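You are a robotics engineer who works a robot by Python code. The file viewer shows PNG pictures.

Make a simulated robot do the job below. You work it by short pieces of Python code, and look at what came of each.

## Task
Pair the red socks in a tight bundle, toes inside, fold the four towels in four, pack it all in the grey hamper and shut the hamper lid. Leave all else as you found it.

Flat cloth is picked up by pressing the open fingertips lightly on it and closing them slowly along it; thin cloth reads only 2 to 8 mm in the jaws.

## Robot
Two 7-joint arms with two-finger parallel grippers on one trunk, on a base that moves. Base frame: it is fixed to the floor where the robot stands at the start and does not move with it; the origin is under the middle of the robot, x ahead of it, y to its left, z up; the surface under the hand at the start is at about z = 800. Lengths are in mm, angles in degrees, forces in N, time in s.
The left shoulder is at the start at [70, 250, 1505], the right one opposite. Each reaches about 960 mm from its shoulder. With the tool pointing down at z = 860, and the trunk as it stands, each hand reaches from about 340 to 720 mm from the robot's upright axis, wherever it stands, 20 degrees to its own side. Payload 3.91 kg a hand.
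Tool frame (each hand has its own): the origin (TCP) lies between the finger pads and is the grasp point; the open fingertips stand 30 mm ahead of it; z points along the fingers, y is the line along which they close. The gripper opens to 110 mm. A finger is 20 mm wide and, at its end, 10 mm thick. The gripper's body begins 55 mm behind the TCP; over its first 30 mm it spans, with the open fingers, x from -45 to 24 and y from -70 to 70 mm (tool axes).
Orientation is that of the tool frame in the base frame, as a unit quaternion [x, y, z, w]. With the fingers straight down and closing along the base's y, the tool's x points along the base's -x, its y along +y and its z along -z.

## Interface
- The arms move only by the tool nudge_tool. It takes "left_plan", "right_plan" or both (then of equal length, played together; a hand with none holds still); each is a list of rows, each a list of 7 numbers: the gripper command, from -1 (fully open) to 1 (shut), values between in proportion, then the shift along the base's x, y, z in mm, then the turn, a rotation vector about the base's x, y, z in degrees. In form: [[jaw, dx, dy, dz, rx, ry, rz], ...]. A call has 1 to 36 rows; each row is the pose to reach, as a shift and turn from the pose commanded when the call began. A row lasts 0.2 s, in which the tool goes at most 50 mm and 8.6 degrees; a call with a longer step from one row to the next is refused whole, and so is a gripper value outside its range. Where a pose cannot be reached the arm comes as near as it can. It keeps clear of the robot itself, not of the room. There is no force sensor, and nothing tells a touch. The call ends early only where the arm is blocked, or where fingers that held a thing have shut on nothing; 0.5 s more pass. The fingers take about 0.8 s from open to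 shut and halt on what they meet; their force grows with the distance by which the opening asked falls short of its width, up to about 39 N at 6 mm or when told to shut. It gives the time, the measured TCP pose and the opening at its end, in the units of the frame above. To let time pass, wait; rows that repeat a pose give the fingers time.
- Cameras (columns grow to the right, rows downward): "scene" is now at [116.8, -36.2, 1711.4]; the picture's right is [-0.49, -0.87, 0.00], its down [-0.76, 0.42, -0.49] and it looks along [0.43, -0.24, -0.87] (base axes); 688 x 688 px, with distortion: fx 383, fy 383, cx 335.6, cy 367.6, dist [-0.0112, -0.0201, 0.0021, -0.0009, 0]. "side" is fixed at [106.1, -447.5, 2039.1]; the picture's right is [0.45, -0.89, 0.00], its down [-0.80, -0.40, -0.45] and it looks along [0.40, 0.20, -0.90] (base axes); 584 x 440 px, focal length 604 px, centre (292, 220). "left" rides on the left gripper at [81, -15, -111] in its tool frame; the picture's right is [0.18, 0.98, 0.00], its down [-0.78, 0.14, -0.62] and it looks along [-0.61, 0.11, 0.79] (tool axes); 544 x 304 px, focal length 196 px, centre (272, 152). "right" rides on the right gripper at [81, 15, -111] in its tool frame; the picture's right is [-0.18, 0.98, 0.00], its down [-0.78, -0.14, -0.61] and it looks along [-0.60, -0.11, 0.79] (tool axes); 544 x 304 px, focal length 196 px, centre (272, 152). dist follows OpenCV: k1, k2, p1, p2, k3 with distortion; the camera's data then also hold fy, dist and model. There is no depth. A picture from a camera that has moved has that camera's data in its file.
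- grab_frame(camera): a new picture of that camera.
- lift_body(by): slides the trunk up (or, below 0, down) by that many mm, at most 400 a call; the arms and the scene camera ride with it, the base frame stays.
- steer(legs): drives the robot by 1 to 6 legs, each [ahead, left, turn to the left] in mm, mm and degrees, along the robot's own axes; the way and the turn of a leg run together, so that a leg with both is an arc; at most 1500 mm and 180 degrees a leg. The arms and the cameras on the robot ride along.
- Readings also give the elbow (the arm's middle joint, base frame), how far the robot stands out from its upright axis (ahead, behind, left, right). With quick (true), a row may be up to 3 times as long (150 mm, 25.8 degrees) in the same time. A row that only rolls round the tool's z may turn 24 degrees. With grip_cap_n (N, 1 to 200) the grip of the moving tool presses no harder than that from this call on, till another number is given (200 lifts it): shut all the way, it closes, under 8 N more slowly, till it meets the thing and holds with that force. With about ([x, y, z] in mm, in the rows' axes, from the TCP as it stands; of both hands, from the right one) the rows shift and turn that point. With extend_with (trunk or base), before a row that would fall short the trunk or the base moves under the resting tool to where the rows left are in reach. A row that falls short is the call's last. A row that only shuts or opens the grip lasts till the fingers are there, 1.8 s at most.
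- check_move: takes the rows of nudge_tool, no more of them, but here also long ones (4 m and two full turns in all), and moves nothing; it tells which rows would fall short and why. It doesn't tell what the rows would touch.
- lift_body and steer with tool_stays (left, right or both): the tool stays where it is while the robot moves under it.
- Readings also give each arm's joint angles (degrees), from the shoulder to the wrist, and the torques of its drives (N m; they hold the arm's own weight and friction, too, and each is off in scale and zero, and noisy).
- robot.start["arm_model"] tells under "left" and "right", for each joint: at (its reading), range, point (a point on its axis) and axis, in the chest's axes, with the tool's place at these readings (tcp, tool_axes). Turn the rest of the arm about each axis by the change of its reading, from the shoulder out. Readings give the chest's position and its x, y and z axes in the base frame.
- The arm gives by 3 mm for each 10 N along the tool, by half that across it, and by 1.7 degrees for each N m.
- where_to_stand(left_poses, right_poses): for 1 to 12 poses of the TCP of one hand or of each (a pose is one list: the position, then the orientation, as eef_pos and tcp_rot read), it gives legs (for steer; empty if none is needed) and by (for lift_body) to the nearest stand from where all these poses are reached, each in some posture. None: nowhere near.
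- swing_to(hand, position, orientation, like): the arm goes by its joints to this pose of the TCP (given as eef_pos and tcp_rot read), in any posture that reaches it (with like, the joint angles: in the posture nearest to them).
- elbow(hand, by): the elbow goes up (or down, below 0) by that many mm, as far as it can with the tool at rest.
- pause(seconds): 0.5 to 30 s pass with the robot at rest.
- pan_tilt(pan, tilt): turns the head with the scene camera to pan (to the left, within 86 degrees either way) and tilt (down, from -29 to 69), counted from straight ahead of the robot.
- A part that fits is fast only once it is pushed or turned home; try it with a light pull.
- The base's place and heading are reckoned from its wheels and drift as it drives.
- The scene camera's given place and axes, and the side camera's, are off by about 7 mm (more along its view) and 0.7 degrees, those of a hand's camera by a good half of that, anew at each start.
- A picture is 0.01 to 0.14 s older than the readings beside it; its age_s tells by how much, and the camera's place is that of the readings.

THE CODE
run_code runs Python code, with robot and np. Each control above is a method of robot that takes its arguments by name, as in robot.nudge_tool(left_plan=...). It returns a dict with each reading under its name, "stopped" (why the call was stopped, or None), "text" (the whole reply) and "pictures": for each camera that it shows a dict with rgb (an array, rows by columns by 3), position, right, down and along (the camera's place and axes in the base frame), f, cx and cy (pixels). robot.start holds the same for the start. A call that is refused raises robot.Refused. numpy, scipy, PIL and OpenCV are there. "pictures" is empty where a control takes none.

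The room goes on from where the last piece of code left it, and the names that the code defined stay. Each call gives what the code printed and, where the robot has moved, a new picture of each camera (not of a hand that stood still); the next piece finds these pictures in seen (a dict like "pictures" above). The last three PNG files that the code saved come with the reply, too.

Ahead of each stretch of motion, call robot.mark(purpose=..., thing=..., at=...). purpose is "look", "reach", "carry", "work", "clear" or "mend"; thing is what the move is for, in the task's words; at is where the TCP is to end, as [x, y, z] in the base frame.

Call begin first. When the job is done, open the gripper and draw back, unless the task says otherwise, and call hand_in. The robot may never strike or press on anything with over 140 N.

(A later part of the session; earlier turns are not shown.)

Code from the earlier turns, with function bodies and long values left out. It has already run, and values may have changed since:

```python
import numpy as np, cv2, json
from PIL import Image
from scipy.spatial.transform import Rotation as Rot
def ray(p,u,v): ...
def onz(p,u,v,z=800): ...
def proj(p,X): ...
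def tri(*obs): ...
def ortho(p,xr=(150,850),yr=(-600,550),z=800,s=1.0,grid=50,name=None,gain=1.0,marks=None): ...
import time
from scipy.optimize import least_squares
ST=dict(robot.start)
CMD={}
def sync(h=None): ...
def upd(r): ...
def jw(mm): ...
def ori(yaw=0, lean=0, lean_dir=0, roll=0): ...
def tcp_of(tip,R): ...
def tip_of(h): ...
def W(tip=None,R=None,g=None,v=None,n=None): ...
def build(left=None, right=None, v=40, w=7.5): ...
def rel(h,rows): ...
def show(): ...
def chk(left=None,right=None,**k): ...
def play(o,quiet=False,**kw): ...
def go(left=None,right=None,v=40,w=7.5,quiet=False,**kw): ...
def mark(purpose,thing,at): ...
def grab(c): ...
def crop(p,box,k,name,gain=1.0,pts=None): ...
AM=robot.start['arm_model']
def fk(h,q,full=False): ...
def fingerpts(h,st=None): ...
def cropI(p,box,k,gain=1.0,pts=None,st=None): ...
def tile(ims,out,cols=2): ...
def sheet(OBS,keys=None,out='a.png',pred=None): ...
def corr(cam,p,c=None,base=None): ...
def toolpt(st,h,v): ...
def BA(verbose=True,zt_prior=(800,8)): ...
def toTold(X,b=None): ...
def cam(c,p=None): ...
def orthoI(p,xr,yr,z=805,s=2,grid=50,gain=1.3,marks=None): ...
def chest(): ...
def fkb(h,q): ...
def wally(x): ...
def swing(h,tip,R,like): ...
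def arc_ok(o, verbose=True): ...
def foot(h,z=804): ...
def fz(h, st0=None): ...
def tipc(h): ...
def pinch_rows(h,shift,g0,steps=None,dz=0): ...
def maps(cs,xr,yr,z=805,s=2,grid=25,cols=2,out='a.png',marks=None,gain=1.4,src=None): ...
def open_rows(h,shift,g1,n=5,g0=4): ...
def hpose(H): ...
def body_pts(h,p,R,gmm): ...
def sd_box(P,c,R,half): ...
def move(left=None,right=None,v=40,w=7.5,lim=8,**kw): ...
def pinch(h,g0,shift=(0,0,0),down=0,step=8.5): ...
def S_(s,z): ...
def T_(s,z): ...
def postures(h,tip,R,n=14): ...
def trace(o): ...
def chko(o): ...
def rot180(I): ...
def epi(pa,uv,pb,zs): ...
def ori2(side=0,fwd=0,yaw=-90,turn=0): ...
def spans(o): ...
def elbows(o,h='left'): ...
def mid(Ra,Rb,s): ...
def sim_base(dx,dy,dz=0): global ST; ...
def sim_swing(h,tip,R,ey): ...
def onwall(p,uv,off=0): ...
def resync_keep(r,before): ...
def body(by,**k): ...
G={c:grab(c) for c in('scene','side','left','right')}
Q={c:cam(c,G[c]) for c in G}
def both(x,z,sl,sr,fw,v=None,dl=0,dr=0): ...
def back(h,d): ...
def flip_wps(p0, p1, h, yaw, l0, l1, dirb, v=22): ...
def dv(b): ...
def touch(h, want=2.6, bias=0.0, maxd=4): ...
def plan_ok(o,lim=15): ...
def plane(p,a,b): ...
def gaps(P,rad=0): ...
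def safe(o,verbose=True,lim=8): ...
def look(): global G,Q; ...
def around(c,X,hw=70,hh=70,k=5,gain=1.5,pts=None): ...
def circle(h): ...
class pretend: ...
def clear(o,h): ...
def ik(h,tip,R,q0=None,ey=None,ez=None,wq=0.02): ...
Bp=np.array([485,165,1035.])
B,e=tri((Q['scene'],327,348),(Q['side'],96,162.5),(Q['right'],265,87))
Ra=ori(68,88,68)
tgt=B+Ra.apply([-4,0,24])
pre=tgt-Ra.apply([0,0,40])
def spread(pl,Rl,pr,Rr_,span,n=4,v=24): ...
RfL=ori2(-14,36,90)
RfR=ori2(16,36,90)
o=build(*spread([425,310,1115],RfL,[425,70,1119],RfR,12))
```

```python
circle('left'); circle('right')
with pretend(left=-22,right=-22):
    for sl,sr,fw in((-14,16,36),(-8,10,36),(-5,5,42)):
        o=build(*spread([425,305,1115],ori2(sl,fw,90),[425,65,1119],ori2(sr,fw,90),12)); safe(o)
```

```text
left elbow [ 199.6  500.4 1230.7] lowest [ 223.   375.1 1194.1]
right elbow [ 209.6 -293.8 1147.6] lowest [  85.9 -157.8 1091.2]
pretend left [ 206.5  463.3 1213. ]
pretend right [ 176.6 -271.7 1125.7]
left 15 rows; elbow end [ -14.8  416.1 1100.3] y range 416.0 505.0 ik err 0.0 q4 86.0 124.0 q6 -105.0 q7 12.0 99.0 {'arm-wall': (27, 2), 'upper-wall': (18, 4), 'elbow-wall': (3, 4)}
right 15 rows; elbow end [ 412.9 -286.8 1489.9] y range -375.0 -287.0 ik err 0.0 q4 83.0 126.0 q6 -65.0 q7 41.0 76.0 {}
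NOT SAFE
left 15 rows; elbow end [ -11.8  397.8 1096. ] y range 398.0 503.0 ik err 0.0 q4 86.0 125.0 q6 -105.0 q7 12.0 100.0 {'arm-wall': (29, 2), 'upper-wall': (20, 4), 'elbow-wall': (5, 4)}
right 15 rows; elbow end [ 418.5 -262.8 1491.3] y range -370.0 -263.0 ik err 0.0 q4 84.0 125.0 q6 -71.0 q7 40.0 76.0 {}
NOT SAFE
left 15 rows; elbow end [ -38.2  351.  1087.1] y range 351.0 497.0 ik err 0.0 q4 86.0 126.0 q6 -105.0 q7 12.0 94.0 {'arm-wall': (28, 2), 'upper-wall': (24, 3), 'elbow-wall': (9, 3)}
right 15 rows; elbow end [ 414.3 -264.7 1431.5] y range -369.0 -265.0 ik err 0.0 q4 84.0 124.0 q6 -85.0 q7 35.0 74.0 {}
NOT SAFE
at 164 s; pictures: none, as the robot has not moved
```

```python
def jac(h,q):
    t,A,pts=fkb(h,q); m=AM[h]; c,Ac=chest(); R=np.eye(3); J=np.zeros((6,7))
    for i in range(7):
        ax=np.array(m['axis'][i]); ax=ax/np.linalg.norm(ax); a=Ac@R@ax
        J[:3,i]=np.cross(a,t-pts[i])*np.pi/180; J[3:,i]=a*5
        R=R@Rot.from_rotvec(ax*np.radians(q[i]-m['at'][i])).as_matrix()
    return t,A,pts,J
def fast_ik(h,p,R,q0):
    rg=np.array(AM[h]['range']); q=q0.copy(); Rm=R.as_matrix()
    for it in range(5):
        t,A,pts,J=jac(h,q); e=np.r_[p-t,np.degrees(Rot.from_matrix(Rm@A.T).as_rotvec())*5]
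        lo=np.maximum(0,rg[:,0]+10-q); hi=np.maximum(0,q-rg[:,1]+10); act=((lo+hi)>0)*0.12
        M=np.vstack([J,0.02*np.eye(7),np.diag(act)]); b=np.r_[e,0.02*(q0-q),0.12*(lo-hi)]
        dq=np.linalg.lstsq(M,b,rcond=None)[0]; q=np.clip(q+np.clip(dq,-15,15),rg[:,0]+1,rg[:,1]-1)
        if np.abs(dq).max()<0.15: break
    return q,np.linalg.norm(e),pts
def score(h,rows):
    q=np.array(ST[h+'_joint angles'],float); E=[]; emax=0; jm=0
    for p,R,g in rows:
        q1,e,pts=fast_ik(h,p,R,q); jm=max(jm,np.abs(q1-q).max()); q=q1; E.append(pts[3]); emax=max(emax,e)
    E=np.array(E); cl=min(gaps(E,80).values())
    s,w=pts[1],pts[5]; a=(w-s)/np.linalg.norm(w-s); d=E[-1]-s; d-=a*(d@a); dn=np.array([0,0,-1.]); dn-=a*(dn@a); sw=np.degrees(np.arccos(d@dn/np.linalg.norm(d)/np.linalg.norm(dn)))
    return dict(cl=cl,err=emax,sw=sw,jm=jm,el=E[-1].round(),q=q.round())
def tune(h,ws,tries=60,amp=35,seed=0):
    # bend the orientation path (not its ends) to keep the elbow in
    rng=np.random.default_rng(seed); n=len(ws); best=None; bv=np.zeros(3)
    def mk(v): return [dict(w,R=Rot.from_rotvec(np.radians(v)*np.sin(np.pi*(i+1)/n))*w['R']) for i,w in enumerate(ws)]
    for k in range(tries):
        v=np.zeros(3) if k==0 else (rng.normal(0,amp*.6,3) if k<tries/2 else bv+rng.normal(0,amp*.2,3))
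        if np.linalg.norm(v)>amp*1.5: continue
        s=score(h,build(**{h:mk(v)})[h]); c=-min(s['cl'],60)*1.5+s['sw']*.8+s['err']*5+np.linalg.norm(v)*.35+max(0,s['jm']-14)*2
        if best is None or c<best[0]: best=(c,s); bv=v
    print(h,'bend',bv,best[1]); return mk(bv)
t=time.time()
Lw,Rw_=spread([425,305,1115],RfL,[425,65,1119],RfR,12)
Lw=tune('left',Lw); Rw_=tune('right',Rw_); print(time.time()-t)
o=build(Lw,Rw_); print(spans(o)); safe(o)
```

```text
left bend [-21.9 -22.1  30.7] {'cl': np.float64(-3.759537474203853), 'err': np.float64(0.07232578547303106), 'sw': np.float64(2.318757685635165), 'jm': np.float64(8.727849211891375), 'el': array([ -10.,  329., 1087.]), 'q': array([  2.,   2.,  -1., 124.,  20., -91.,  86.])}
right bend [ -3.5 -36.6 -32.7] {'cl': np.float64(153.25059376979414), 'err': np.float64(0.5382526694481098), 'sw': np.float64(9.919799691355559), 'jm': np.float64(15.620155345727616), 'el': array([  80., -217., 1091.]), 'q': array([  5.,   7., -32., 126.,  -2., -88., -53.])}
2.655269145965576
[244.3 243.1 241.3 239.2 237.2 235.6 234.4 233.  231.7 230.8 230.3 229.9 230.4 232.2 233.4 235.5 237.9 239.7 240. ]
left 19 rows; elbow end [ -10.3  327.9 1086.8] y range 316.0 506.0 ik err 0.0 q4 86.0 125.0 q6 -100.0 q7 9.0 86.0 {'arm-wall': (21, 0), 'upper-wall': (11, 0), 'elbow-wall': (-4, 0)}
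right 19 rows; elbow end [  94.2 -233.2 1094.7] y range -293.0 -100.0 ik err 0.0 q4 82.0 126.0 q6 -88.0 q7 -50.0 42.0 {}
NOT SAFE
at 164 s; pictures: none, as the robot has not moved
```

```python
mark('work','white towel',tcp_of([425,305,1115],RfL))
r=upd(robot.elbow(hand='left',by=-25)); print(r['stopped'],ST['left_elbow'],ST['left_joint angles'])
Lw,Rw_=spread([425,305,1115],RfL,[425,65,1119],RfR,12)
Lw=tune('left',Lw); Rw_=tune('right',Rw_)
o=build(Lw,Rw_); print(spans(o))
if plan_ok(o): play(o)
```

```text
None [205.9, 447.0, 1207.1] [40.9, 15.4, -10.4, 81.9, 91.9, -114.7, 7.1]
left bend [-19.3 -17.   19.6] {'cl': np.float64(26.39297409567274), 'err': np.float64(0.03932467160419906), 'sw': np.float64(0.931251414988973), 'jm': np.float64(9.198668749031242), 'el': array([ -10.,  320., 1087.]), 'q': array([  2.,   1.,  -0., 124.,  19., -91.,  85.])}
right bend [ -3.5 -36.6 -32.7] {'cl': np.float64(153.0108449584555), 'err': np.float64(0.5453190544576682), 'sw': np.float64(9.508136168032543), 'jm': np.float64(15.673582552114127), 'el': array([  79., -216., 1091.]), 'q': array([  5.,   7., -32., 126.,  -2., -88., -54.])}
[244.2 242.8 240.9 238.7 236.7 235.1 233.8 232.3 231.2 230.5 230.1 230.  231.1 232.6 233.7 235.7 237.9 239.6 240. ]
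left 19 rows; elbow end [ -10.4  325.9 1087.2] y range 326.0 476.0 ik err 0.0 q4 85.0 124.0 q6 -106.0 q7 9.0 85.0 {'arm-wall': (20, 3), 'upper-wall': (38, 0), 'elbow-wall': (23, 0)}
right 19 rows; elbow end [  82.3 -219.4 1091.3] y range -293.0 -100.0 ik err 0.0 q4 82.0 126.0 q6 -88.0 q7 -53.0 42.0 {}
NOT SAFE
at 165 s; pictures: scene, side
```

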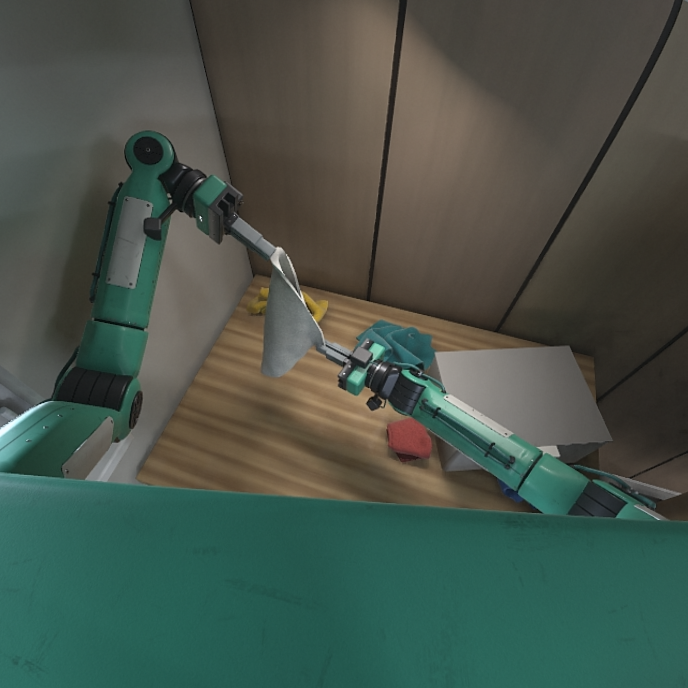

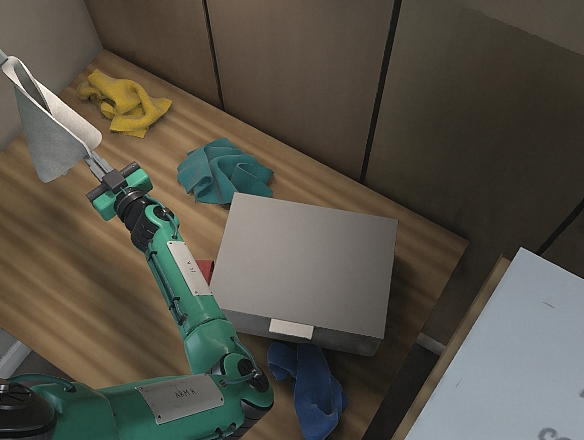

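```python
for ws in(Lw,Rw_):
    for w,d in zip(ws,(20,20,10,0)): w['tip']=w['tip']+[0,-d,0]
o=build(Lw,Rw_)
if plan_ok(o): play(o)
look()
tile([cropI(G['scene'],(200,290,420,460),4,1.5),cropI(G['side'],(0,100,220,270),4,1.3),cropI(G['left'],(160,0,380,170),4,1.8),cropI(G['right'],(160,0,380,170),4,1.5)],'a.png')
```

```text
left 19 rows; elbow end [  -9.7  320.4 1087.1] y range 320.0 473.0 ik err 0.0 q4 85.0 124.0 q6 -106.0 q7 9.0 85.0 {'arm-wall': (31, 2), 'upper-wall': (41, 0), 'elbow-wall': (26, 0)}
right 19 rows; elbow end [  87.1 -225.  1092.5] y range -297.0 -126.0 ik err 0.0 q4 83.0 126.0 q6 -88.0 q7 -52.0 42.0 {}
check: every row is in reach
rows 19 t 170.5 wall 6
left tip [ 426.3  306.2 1114.6] err [ 1.2  1.2 -0.4] w 2.2 elb [-14.0, 347.1, 1088.1] q [2.3, 5.0, -2.7, 123.9, 21.4, -90.0, 88.7]
right tip [ 425.2   65.2 1119.7] err [0.2 0.2 0.7] w 3.4 elb [95.9, -236.9, 1095.2] q [6.8, 10.1, -34.7, 126.2, -0.4, -88.7, -49.1]
at 171 s; pictures: scene, right, left, side, a.png
```

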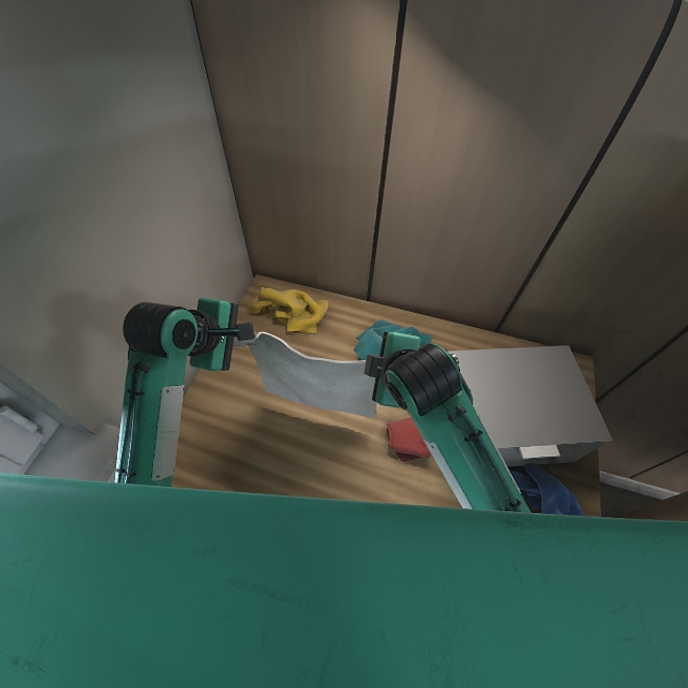

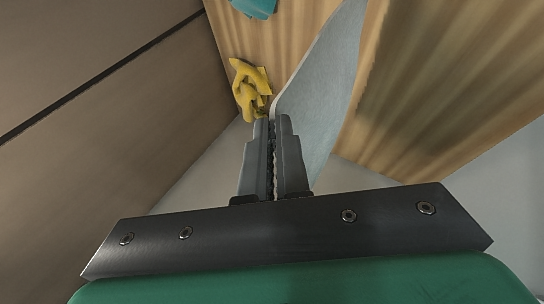

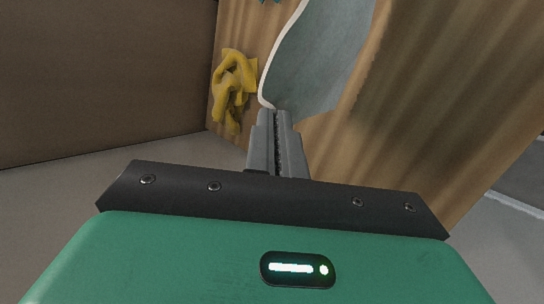

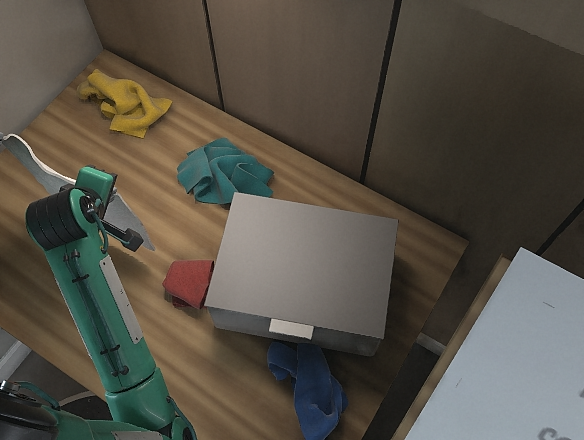

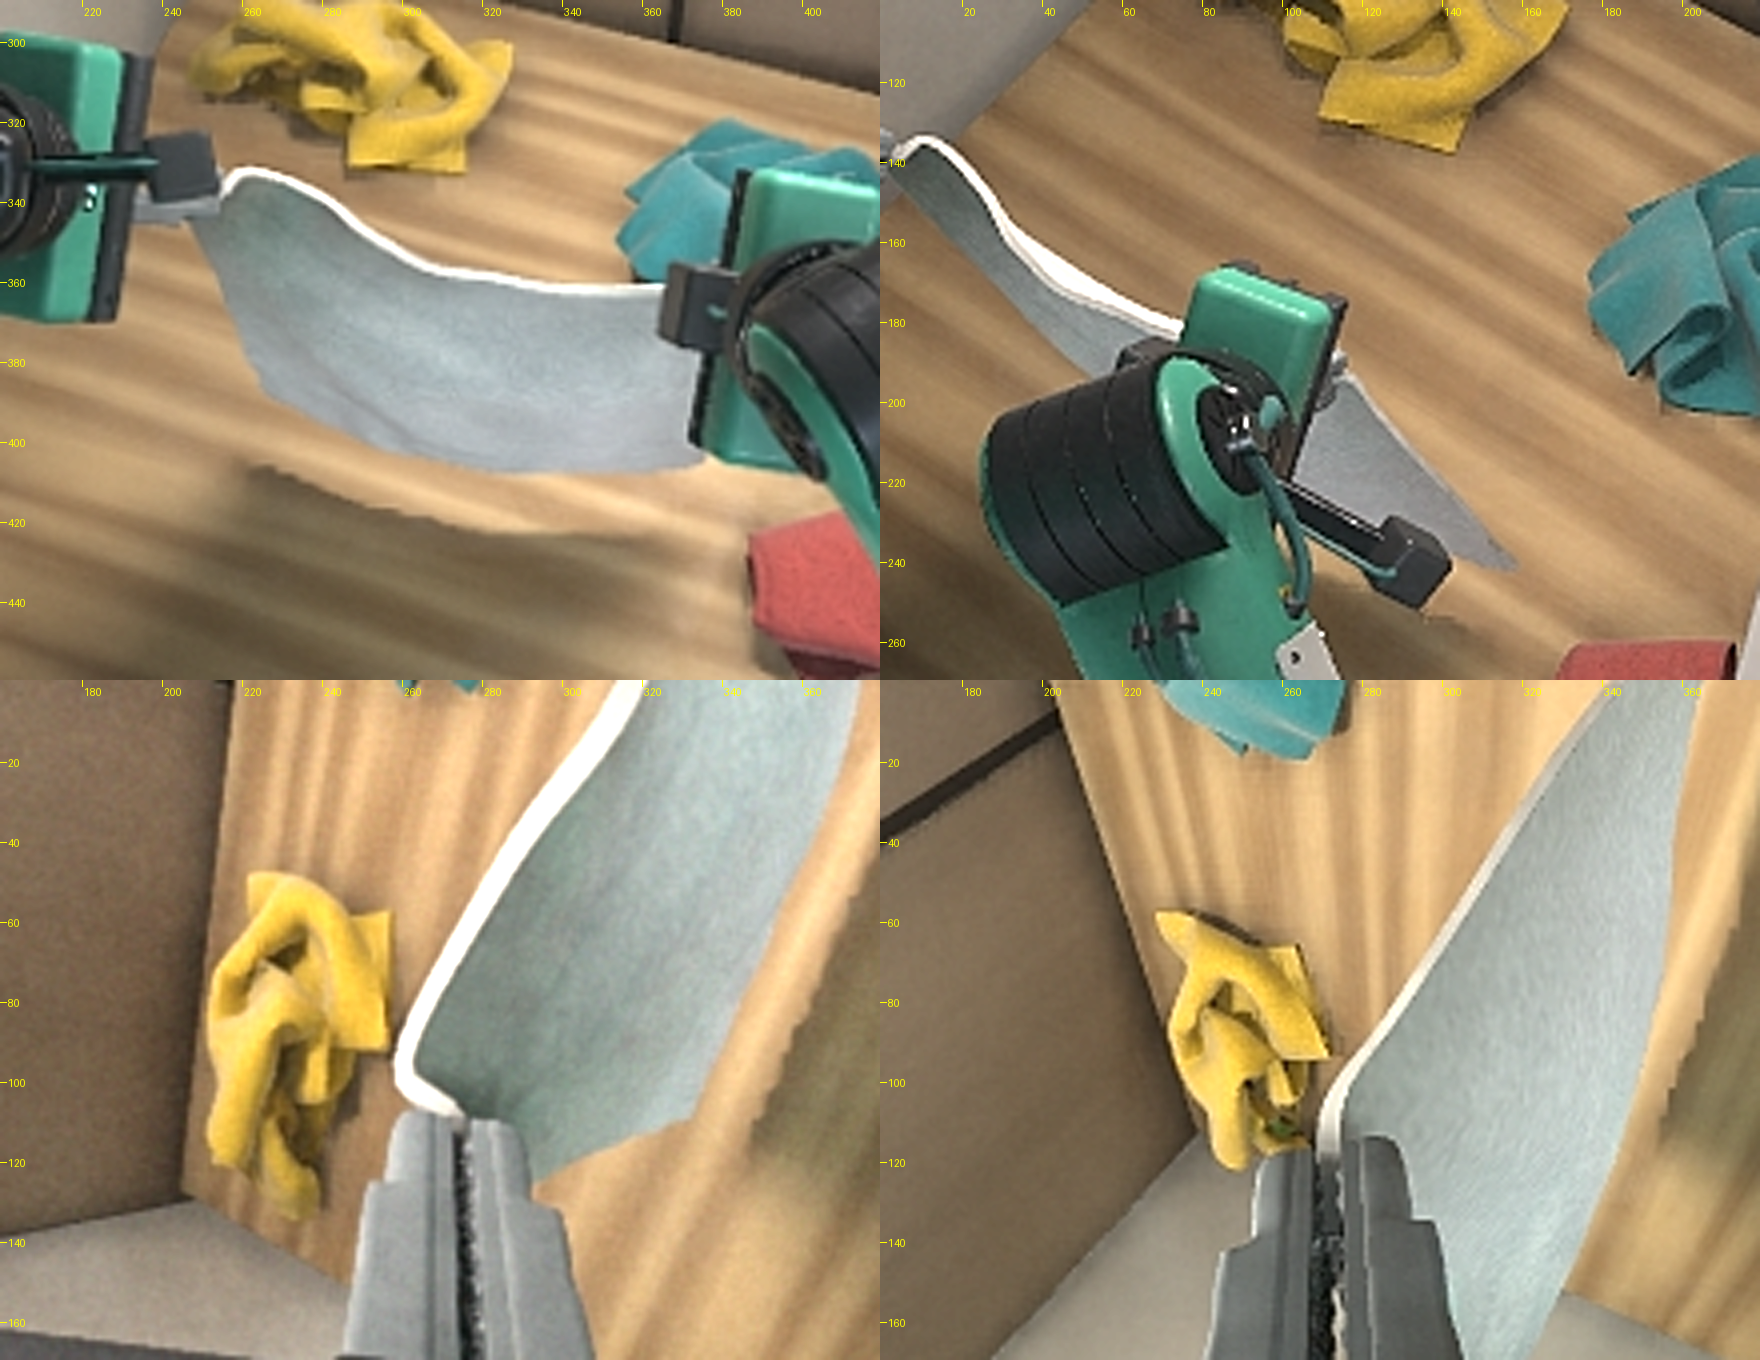

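```python
def lay(yl,yr,hang,sl,sr,yawl,yawr,x0=385,dl=0,dr=0):
    zt=800+hang; half=hang*0.48
    P=[(x0,zt+22,32,25),(x0+3,zt+2,28,20),(x0+53,zt-38,22,24),(x0+122,zt-92,14,26),(x0+185,800+half,8,22)]
    Lw=[W([x,yl,z+dl],ori2(sl,f,yawl),v=v) for x,z,f,v in P]; Rw=[W([x,yr,z+5+dr],ori2(sr,f,yawr),v=v) for x,z,f,v in P]
    return Lw,Rw
o=build(*lay(316,66,262,-16,14,90,90))
mark('work','white towel',o['left'][-1][0])
if plan_ok(o): play(o)
maps(['scene','side','left','right'],(330,640),(10,370),803,2.2,gain=1.1)
```

```text
left 13 rows; elbow end [ 171.3  351.6 1151.8] y range 352.0 356.0 ik err 0.0 q4 60.0 125.0 q6 -92.0 q7 84.0 88.0 {}
right 13 rows; elbow end [ 218.2 -170.3 1136.5] y range -238.0 -170.0 ik err 0.0 q4 71.0 127.0 q6 -90.0 q7 -61.0 -47.0 {}
check: every row is in reach
rows 13 t 175.0 wall 5
left tip [571.6 316.7 924.9] err [ 1.7  0.7 -0.8] w 2.2 elb [169.1, 349.0, 1149.0] q [30.0, 1.8, -5.4, 61.4, 20.9, -84.6, 84.3]
right tip [571.7  66.1 930.4] err [ 1.8  0.1 -0.4] w 3.4 elb [218.1, -176.0, 1135.1] q [26.2, 3.5, -25.8, 72.0, 21.9, -80.3, -60.4]
at 175 s; pictures: scene, right, left, side, a.png
```

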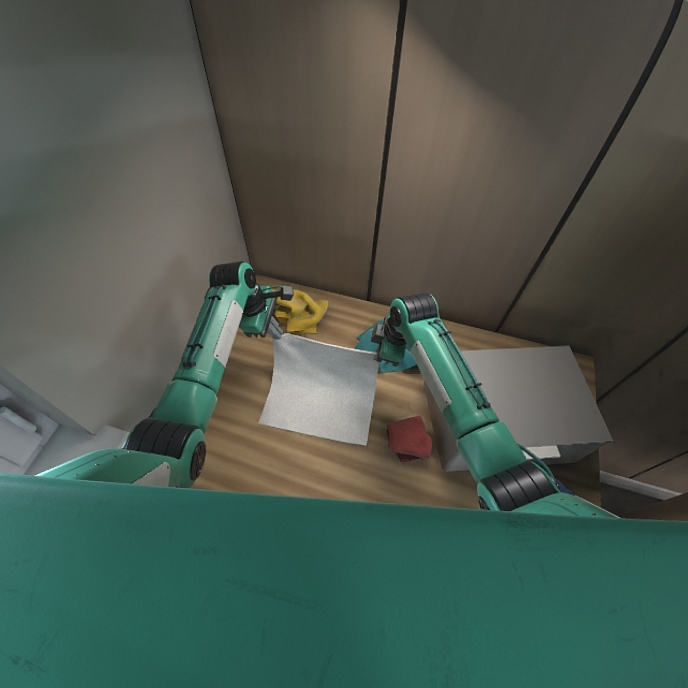

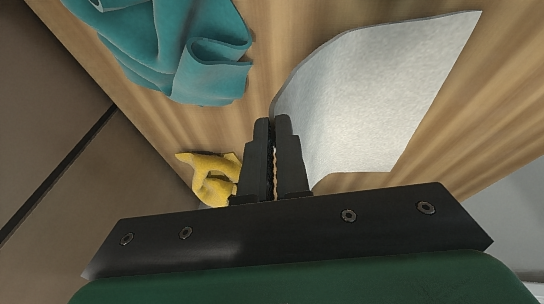

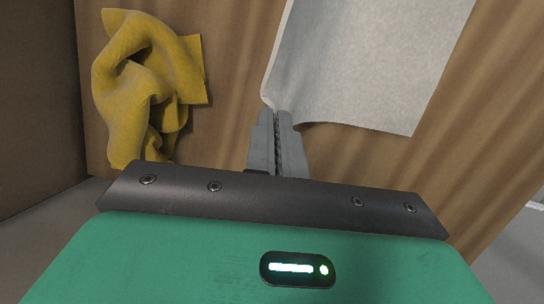

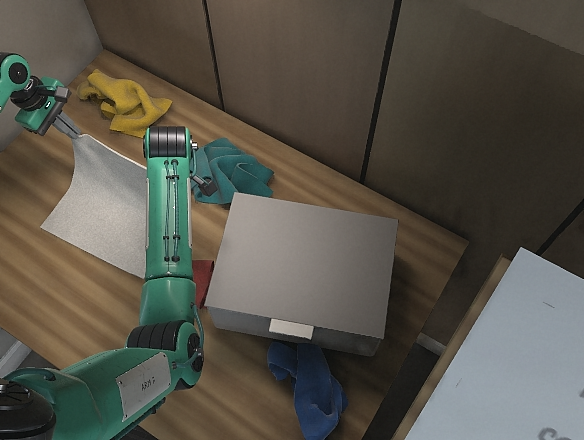

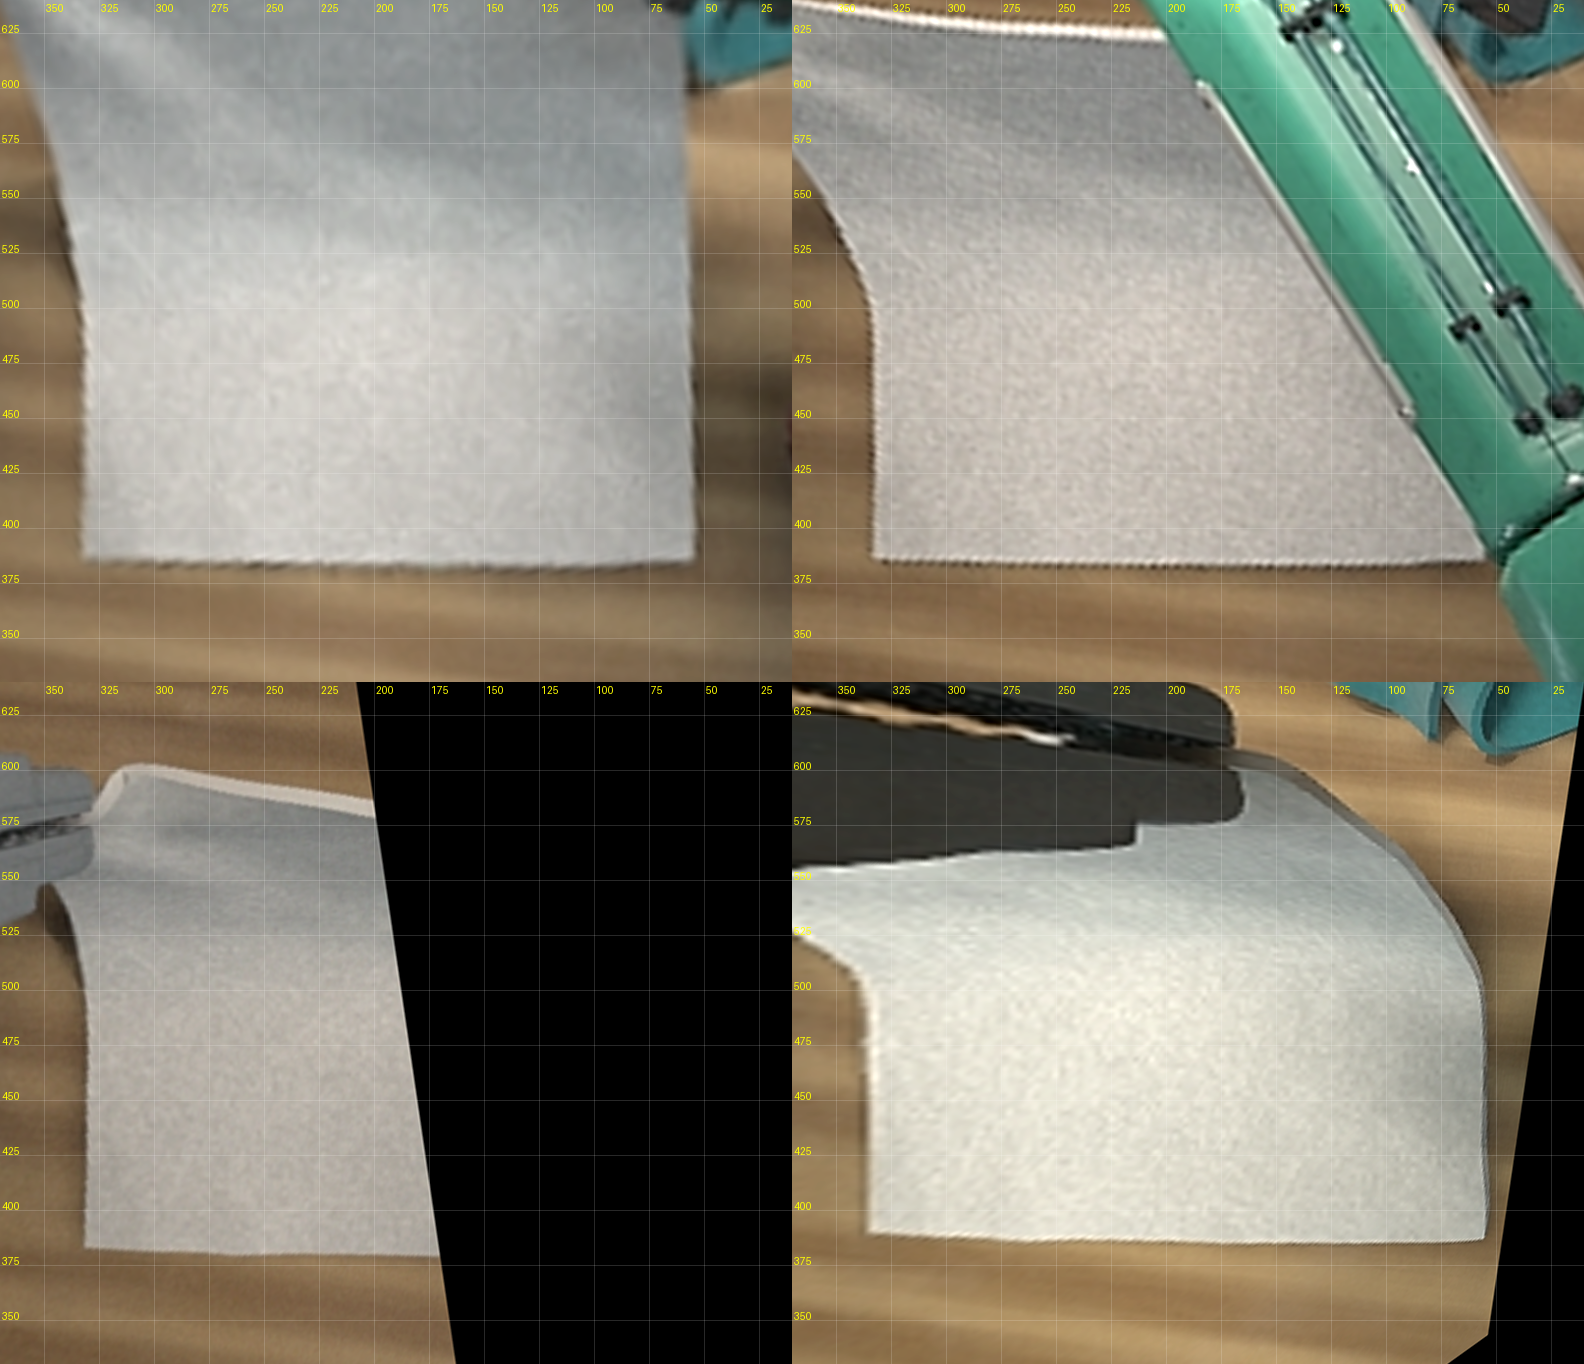

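```python
look()
Image.fromarray(G['scene']['rgb']).save('s.png')
maps(['scene','side'],(330,720),(0,420),z=803,s=1.6,grid=50,out='a.png')
tile([Image.fromarray(G['left']['rgb']),Image.fromarray(G['right']['rgb'])],'b.png')
```

```text
at 175 s; pictures: s.png, a.png, b.png
```

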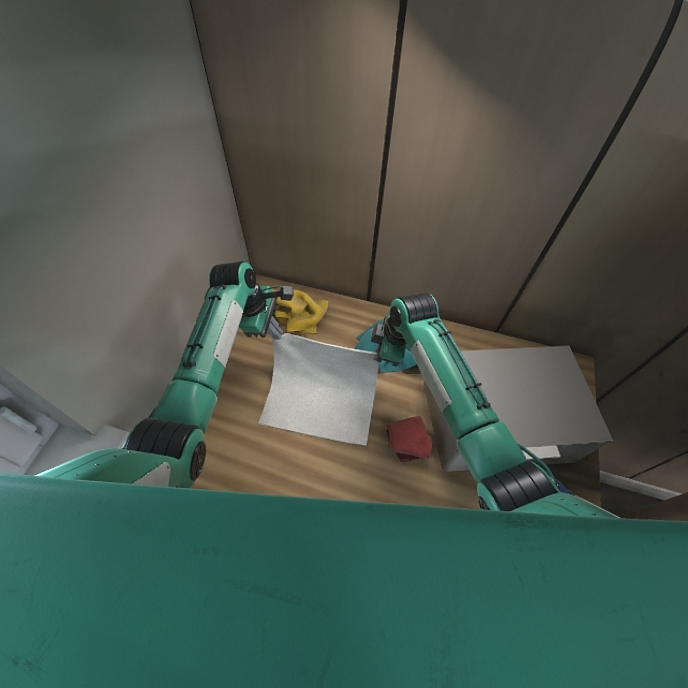

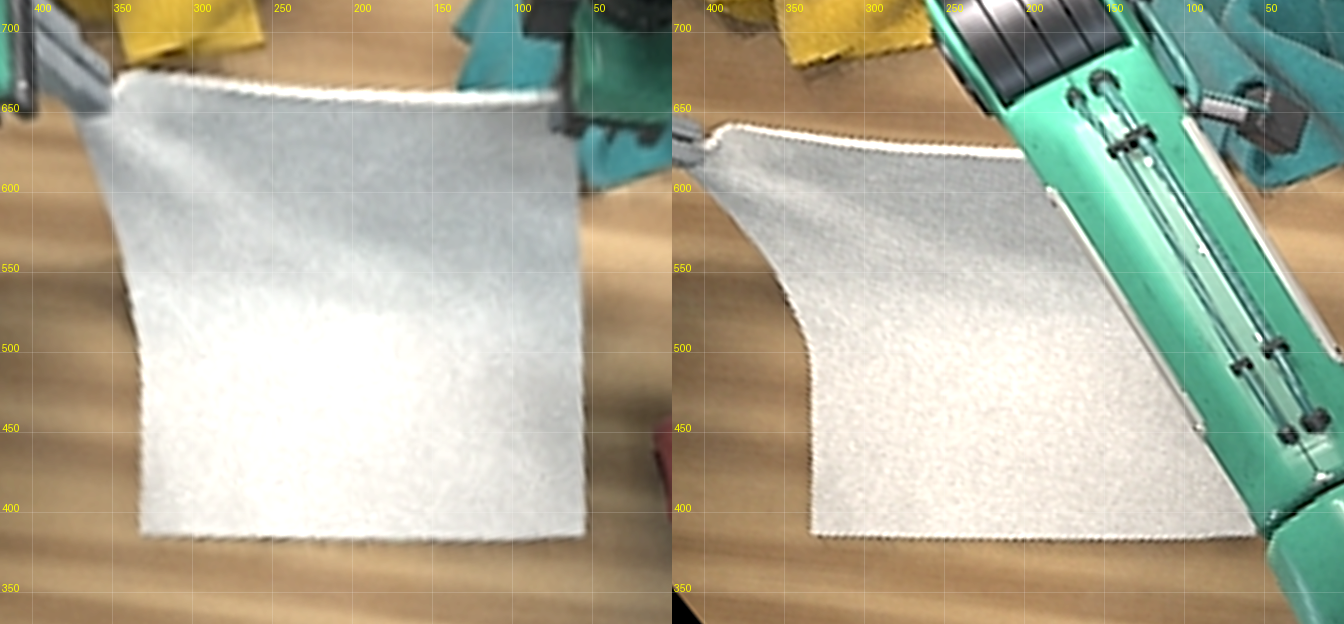

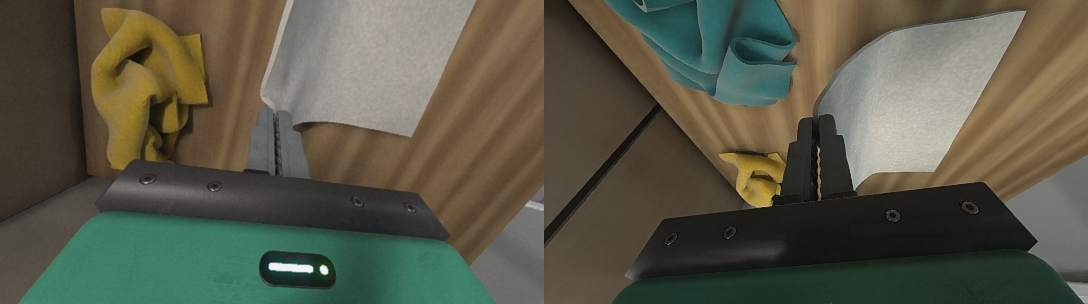

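```python
def fold1_wps(xl,xr,yl,yr,sl,sr,yawl,yawr,zl=818,zr=823):
    l0,r0=tipc('left'),tipc('right'); out=[]
    for p0,xe,ye,s,yaw,ze,dz in((l0,xl,yl,sl,yawl,zl,0),(r0,xr,yr,sr,yawr,zr,5)):
        P=[(0.28,p0[2]-10,14,26),(0.61,p0[2]-32,22,26),(0.86,855+dz,31,20),(1,ze,38,14)]
        out.append([W([p0[0]+(xe-p0[0])*f,p0[1]+(ye-p0[1])*f,z],ori2(s,fw,yaw),v=v) for f,z,fw,v in P])
    return out
Lw,Rw=fold1_wps(403,411,319,69,-16,14,90,90)
o=build(Lw,Rw); print(spans(o).round())
if plan_ok(o,8):
    mark('work','white towel',tcp_of(Lw[-1]['tip'],Lw[-1]['R'])); play(o)
    look(); maps(['scene','side'],(330,620),(0,400),z=806,s=1.7,grid=25,out='a.png')
    tile([cropI(G['left'],(170,20,430,200),3,1.3),cropI(G['right'],(170,20,430,200),3,1.3)],'b.png')
```

```text
[250. 250. 250. 250. 250. 250. 250. 250. 250. 250. 250.]
left 11 rows; elbow end [ -81.1  342.5 1087.9] y range 341.0 350.0 ik err 0.0 q4 69.0 89.0 q6 -83.0 q7 64.0 84.0 {'hand-table': (23, 10)}
right 11 rows; elbow end [   8.2 -217.5 1087.2] y range -224.0 -184.0 ik err 0.0 q4 77.0 92.0 q6 -78.0 q7 -59.0 -44.0 {'hand-table': (34, 10)}
check: every row is in reach
rows 11 t 178.2 wall 4
left tip [403.3 319.7 818.3] err [0.3 0.7 0.3] w 2.2 elb [-81.9, 341.9, 1089.0] q [-7.6, 5.6, -2.6, 84.7, 34.3, -44.0, 63.4]
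right tip [412.2  69.1 823.2] err [1.2 0.2 0.3] w 3.4 elb [10.1, -221.0, 1088.1] q [-5.2, 6.1, -33.4, 85.9, -16.5, -41.4, -43.5]
at 178 s; pictures: scene, right, left, side, a.png, b.png
```

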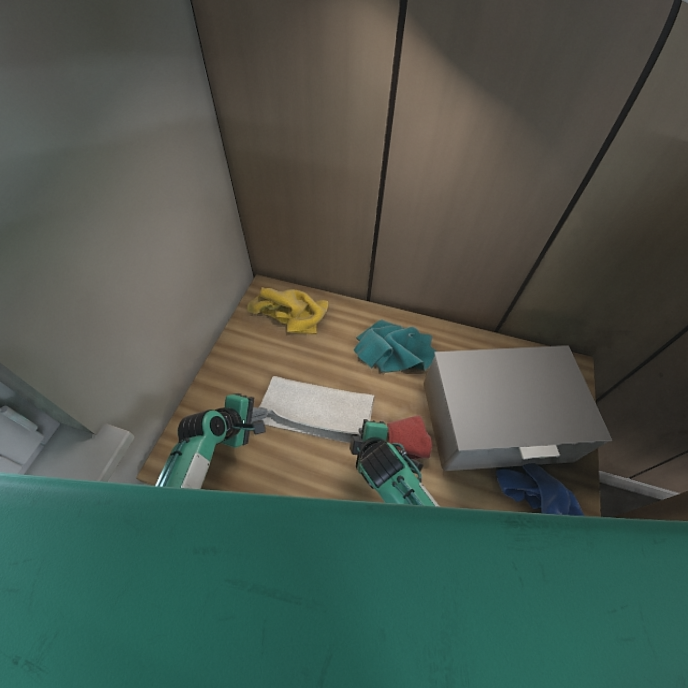

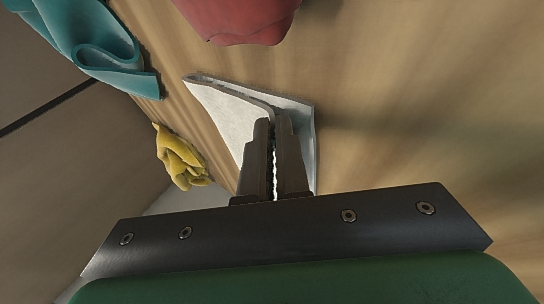

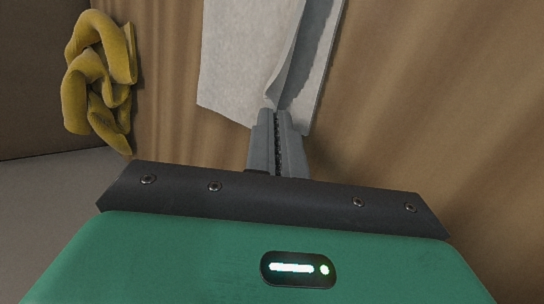

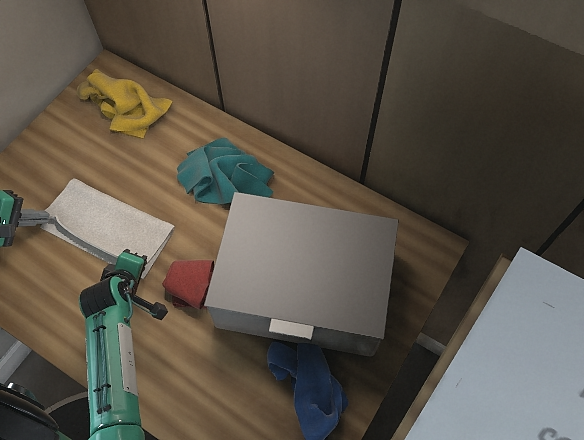

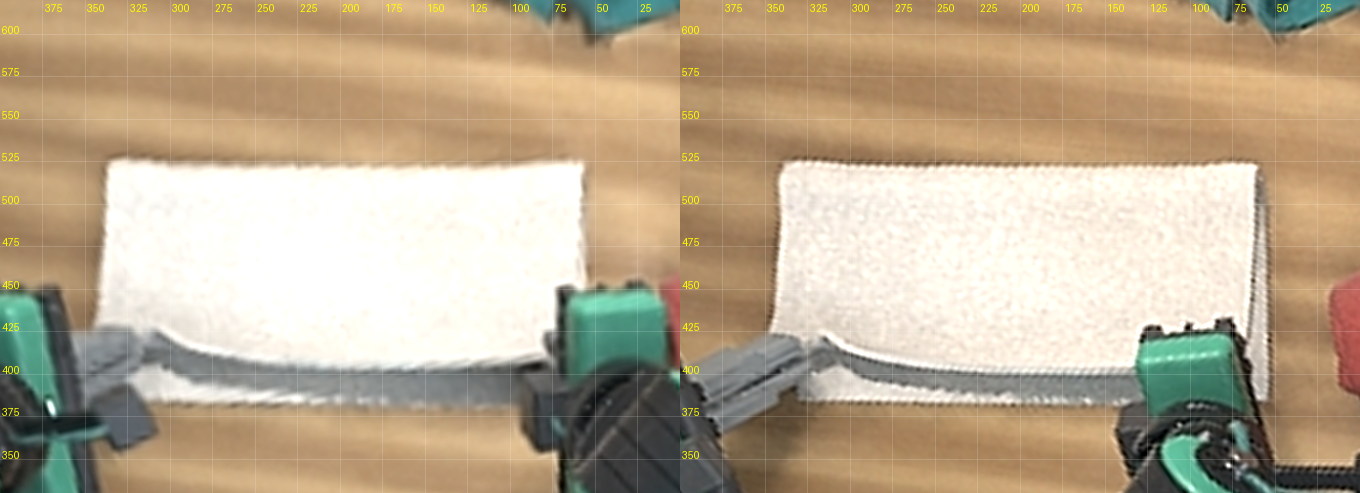

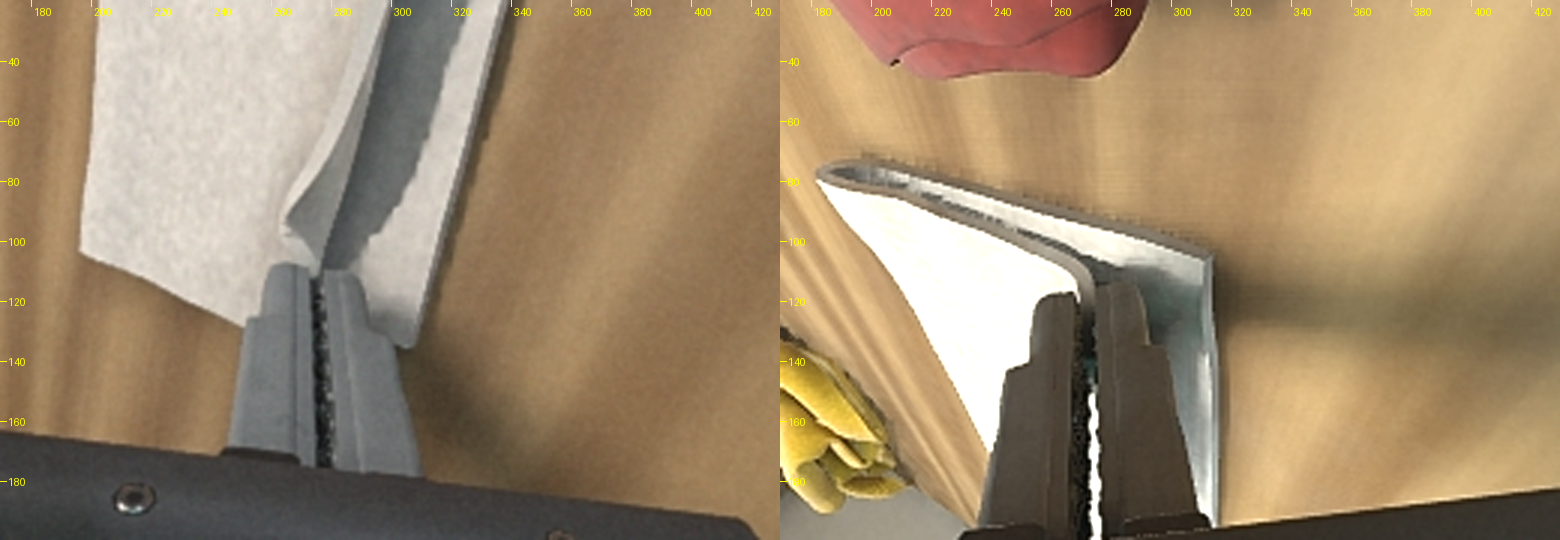

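```python
bl,br=back('left',36),back('right',36)
Lw=[W(g=17,n=1.5),W(bl,v=22),W([385,365,900],ori2(-12,15,80),g=30,v=30)]
Rw=[W(g=17,n=1.5),W(br,v=22),W([400,45,900],ori2(8,15,75),g=40,v=30)]
o=build(Lw,Rw)
if plan_ok(o,8):
    mark('clear','white towel',tcp_of(Rw[-1]['tip'],Rw[-1]['R'])); play(o)
    look(); maps(['scene','side','left','right'],(340,580),(0,400),z=806,s=1.9,grid=25,out='a.png',gain=1.1)
```

```text
left 8 rows; elbow end [ -40.5  392.  1094.2] y range 342.0 392.0 ik err 0.0 q4 84.0 97.0 q6 -81.0 q7 64.0 76.0 {'hand-table': (23, 0)}
right 8 rows; elbow end [  33.8 -187.4 1086.7] y range -233.0 -187.0 ik err 0.0 q4 85.0 99.0 q6 -80.0 q7 -45.0 -43.0 {'hand-table': (34, 0)}
check: every row is in reach
rows 8 t 181.6 wall 2
left tip [386.4 365.3 899.5] err [ 1.4  0.4 -0.5] w 29.8 elb [-40.9, 391.0, 1095.0] q [-0.7, 12.0, -4.2, 96.9, 24.9, -80.8, 75.6]
right tip [400.9  45.1 899.5] err [ 0.8  0.1 -0.5] w 40.0 elb [32.0, -188.1, 1086.1] q [-1.7, 1.4, -24.8, 99.1, -0.8, -79.7, -43.4]
at 182 s; pictures: scene, right, left, side, a.png
```

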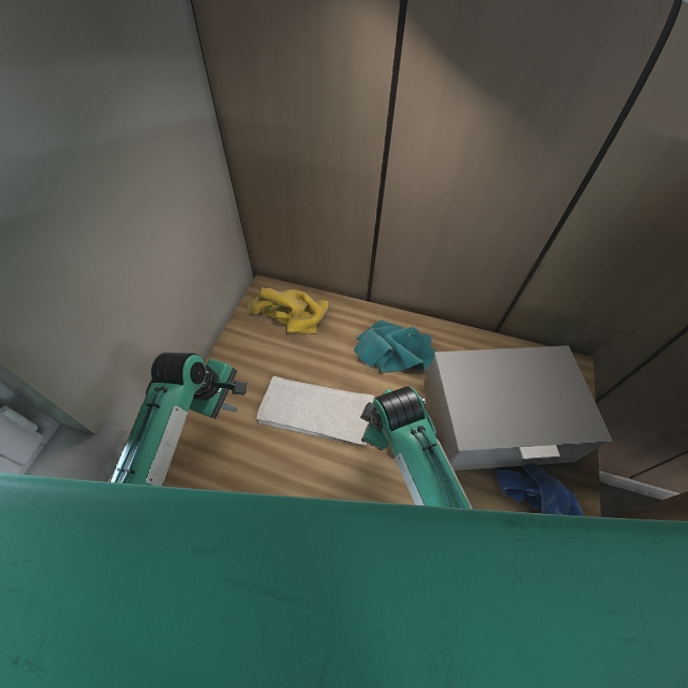

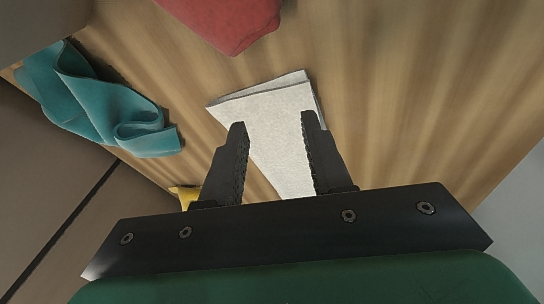

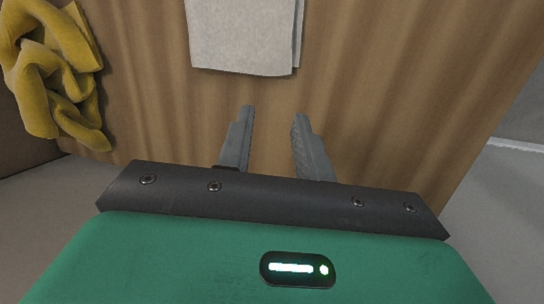

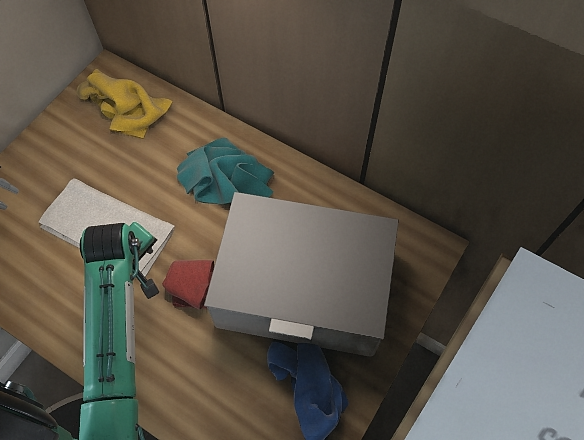

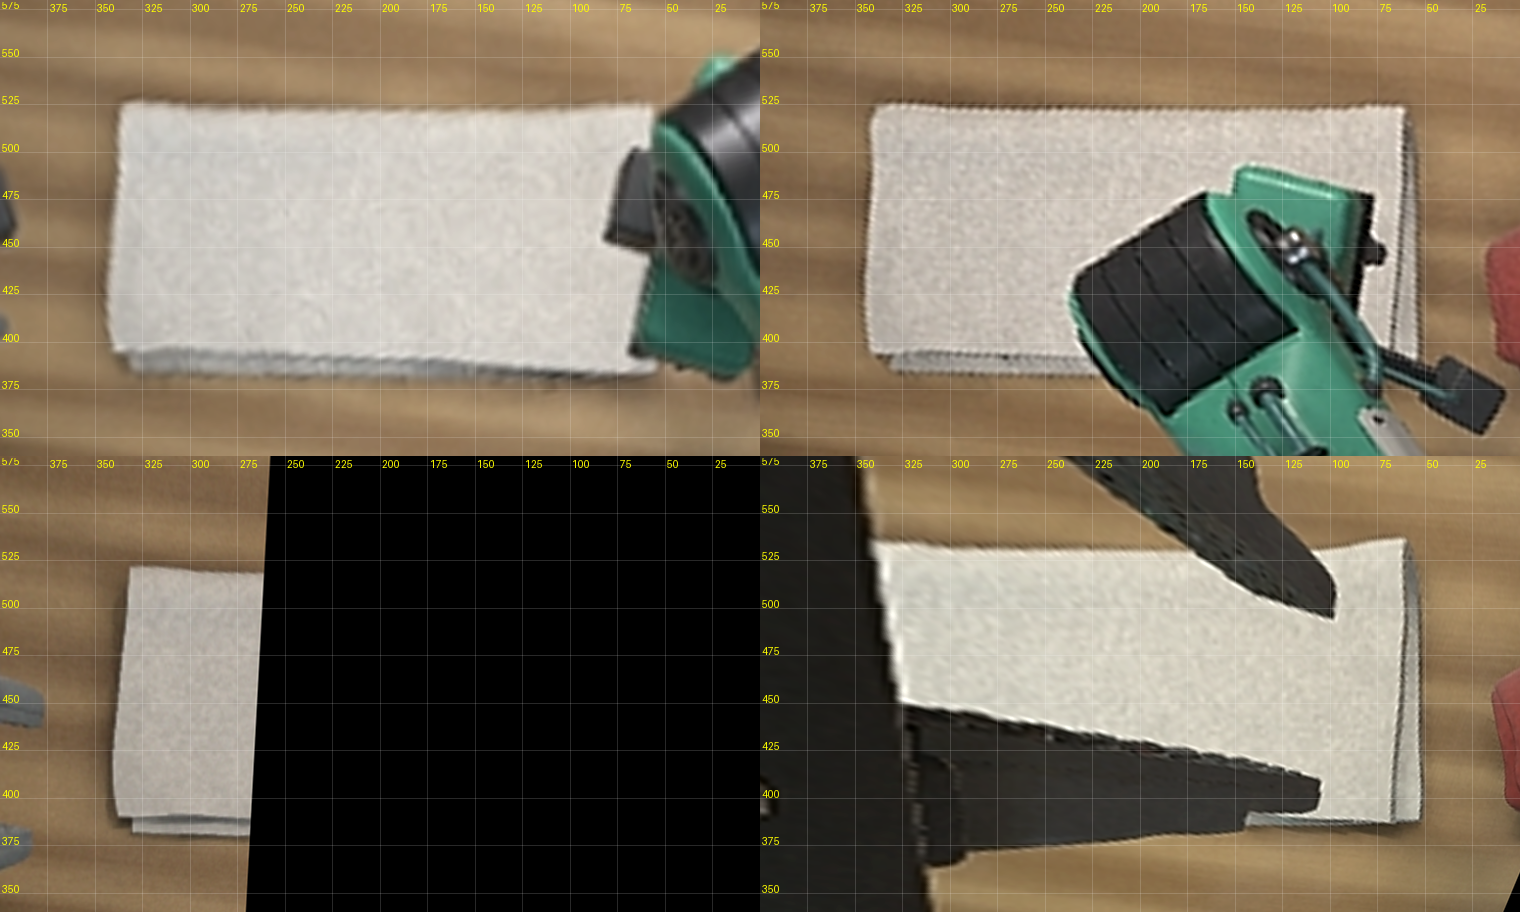

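```python
tile([around('scene',[690,35,820],55,45,7,1.7),around('side',[690,35,820],62,50,6,1.7),cropI(G['right'],(0,20,200,180),4,1.7),orthoI(Q['side'],(570,800),(-100,160),815,2.8,25,1.7)],'a.png')
```

```text
at 182 s; pictures: a.png
```

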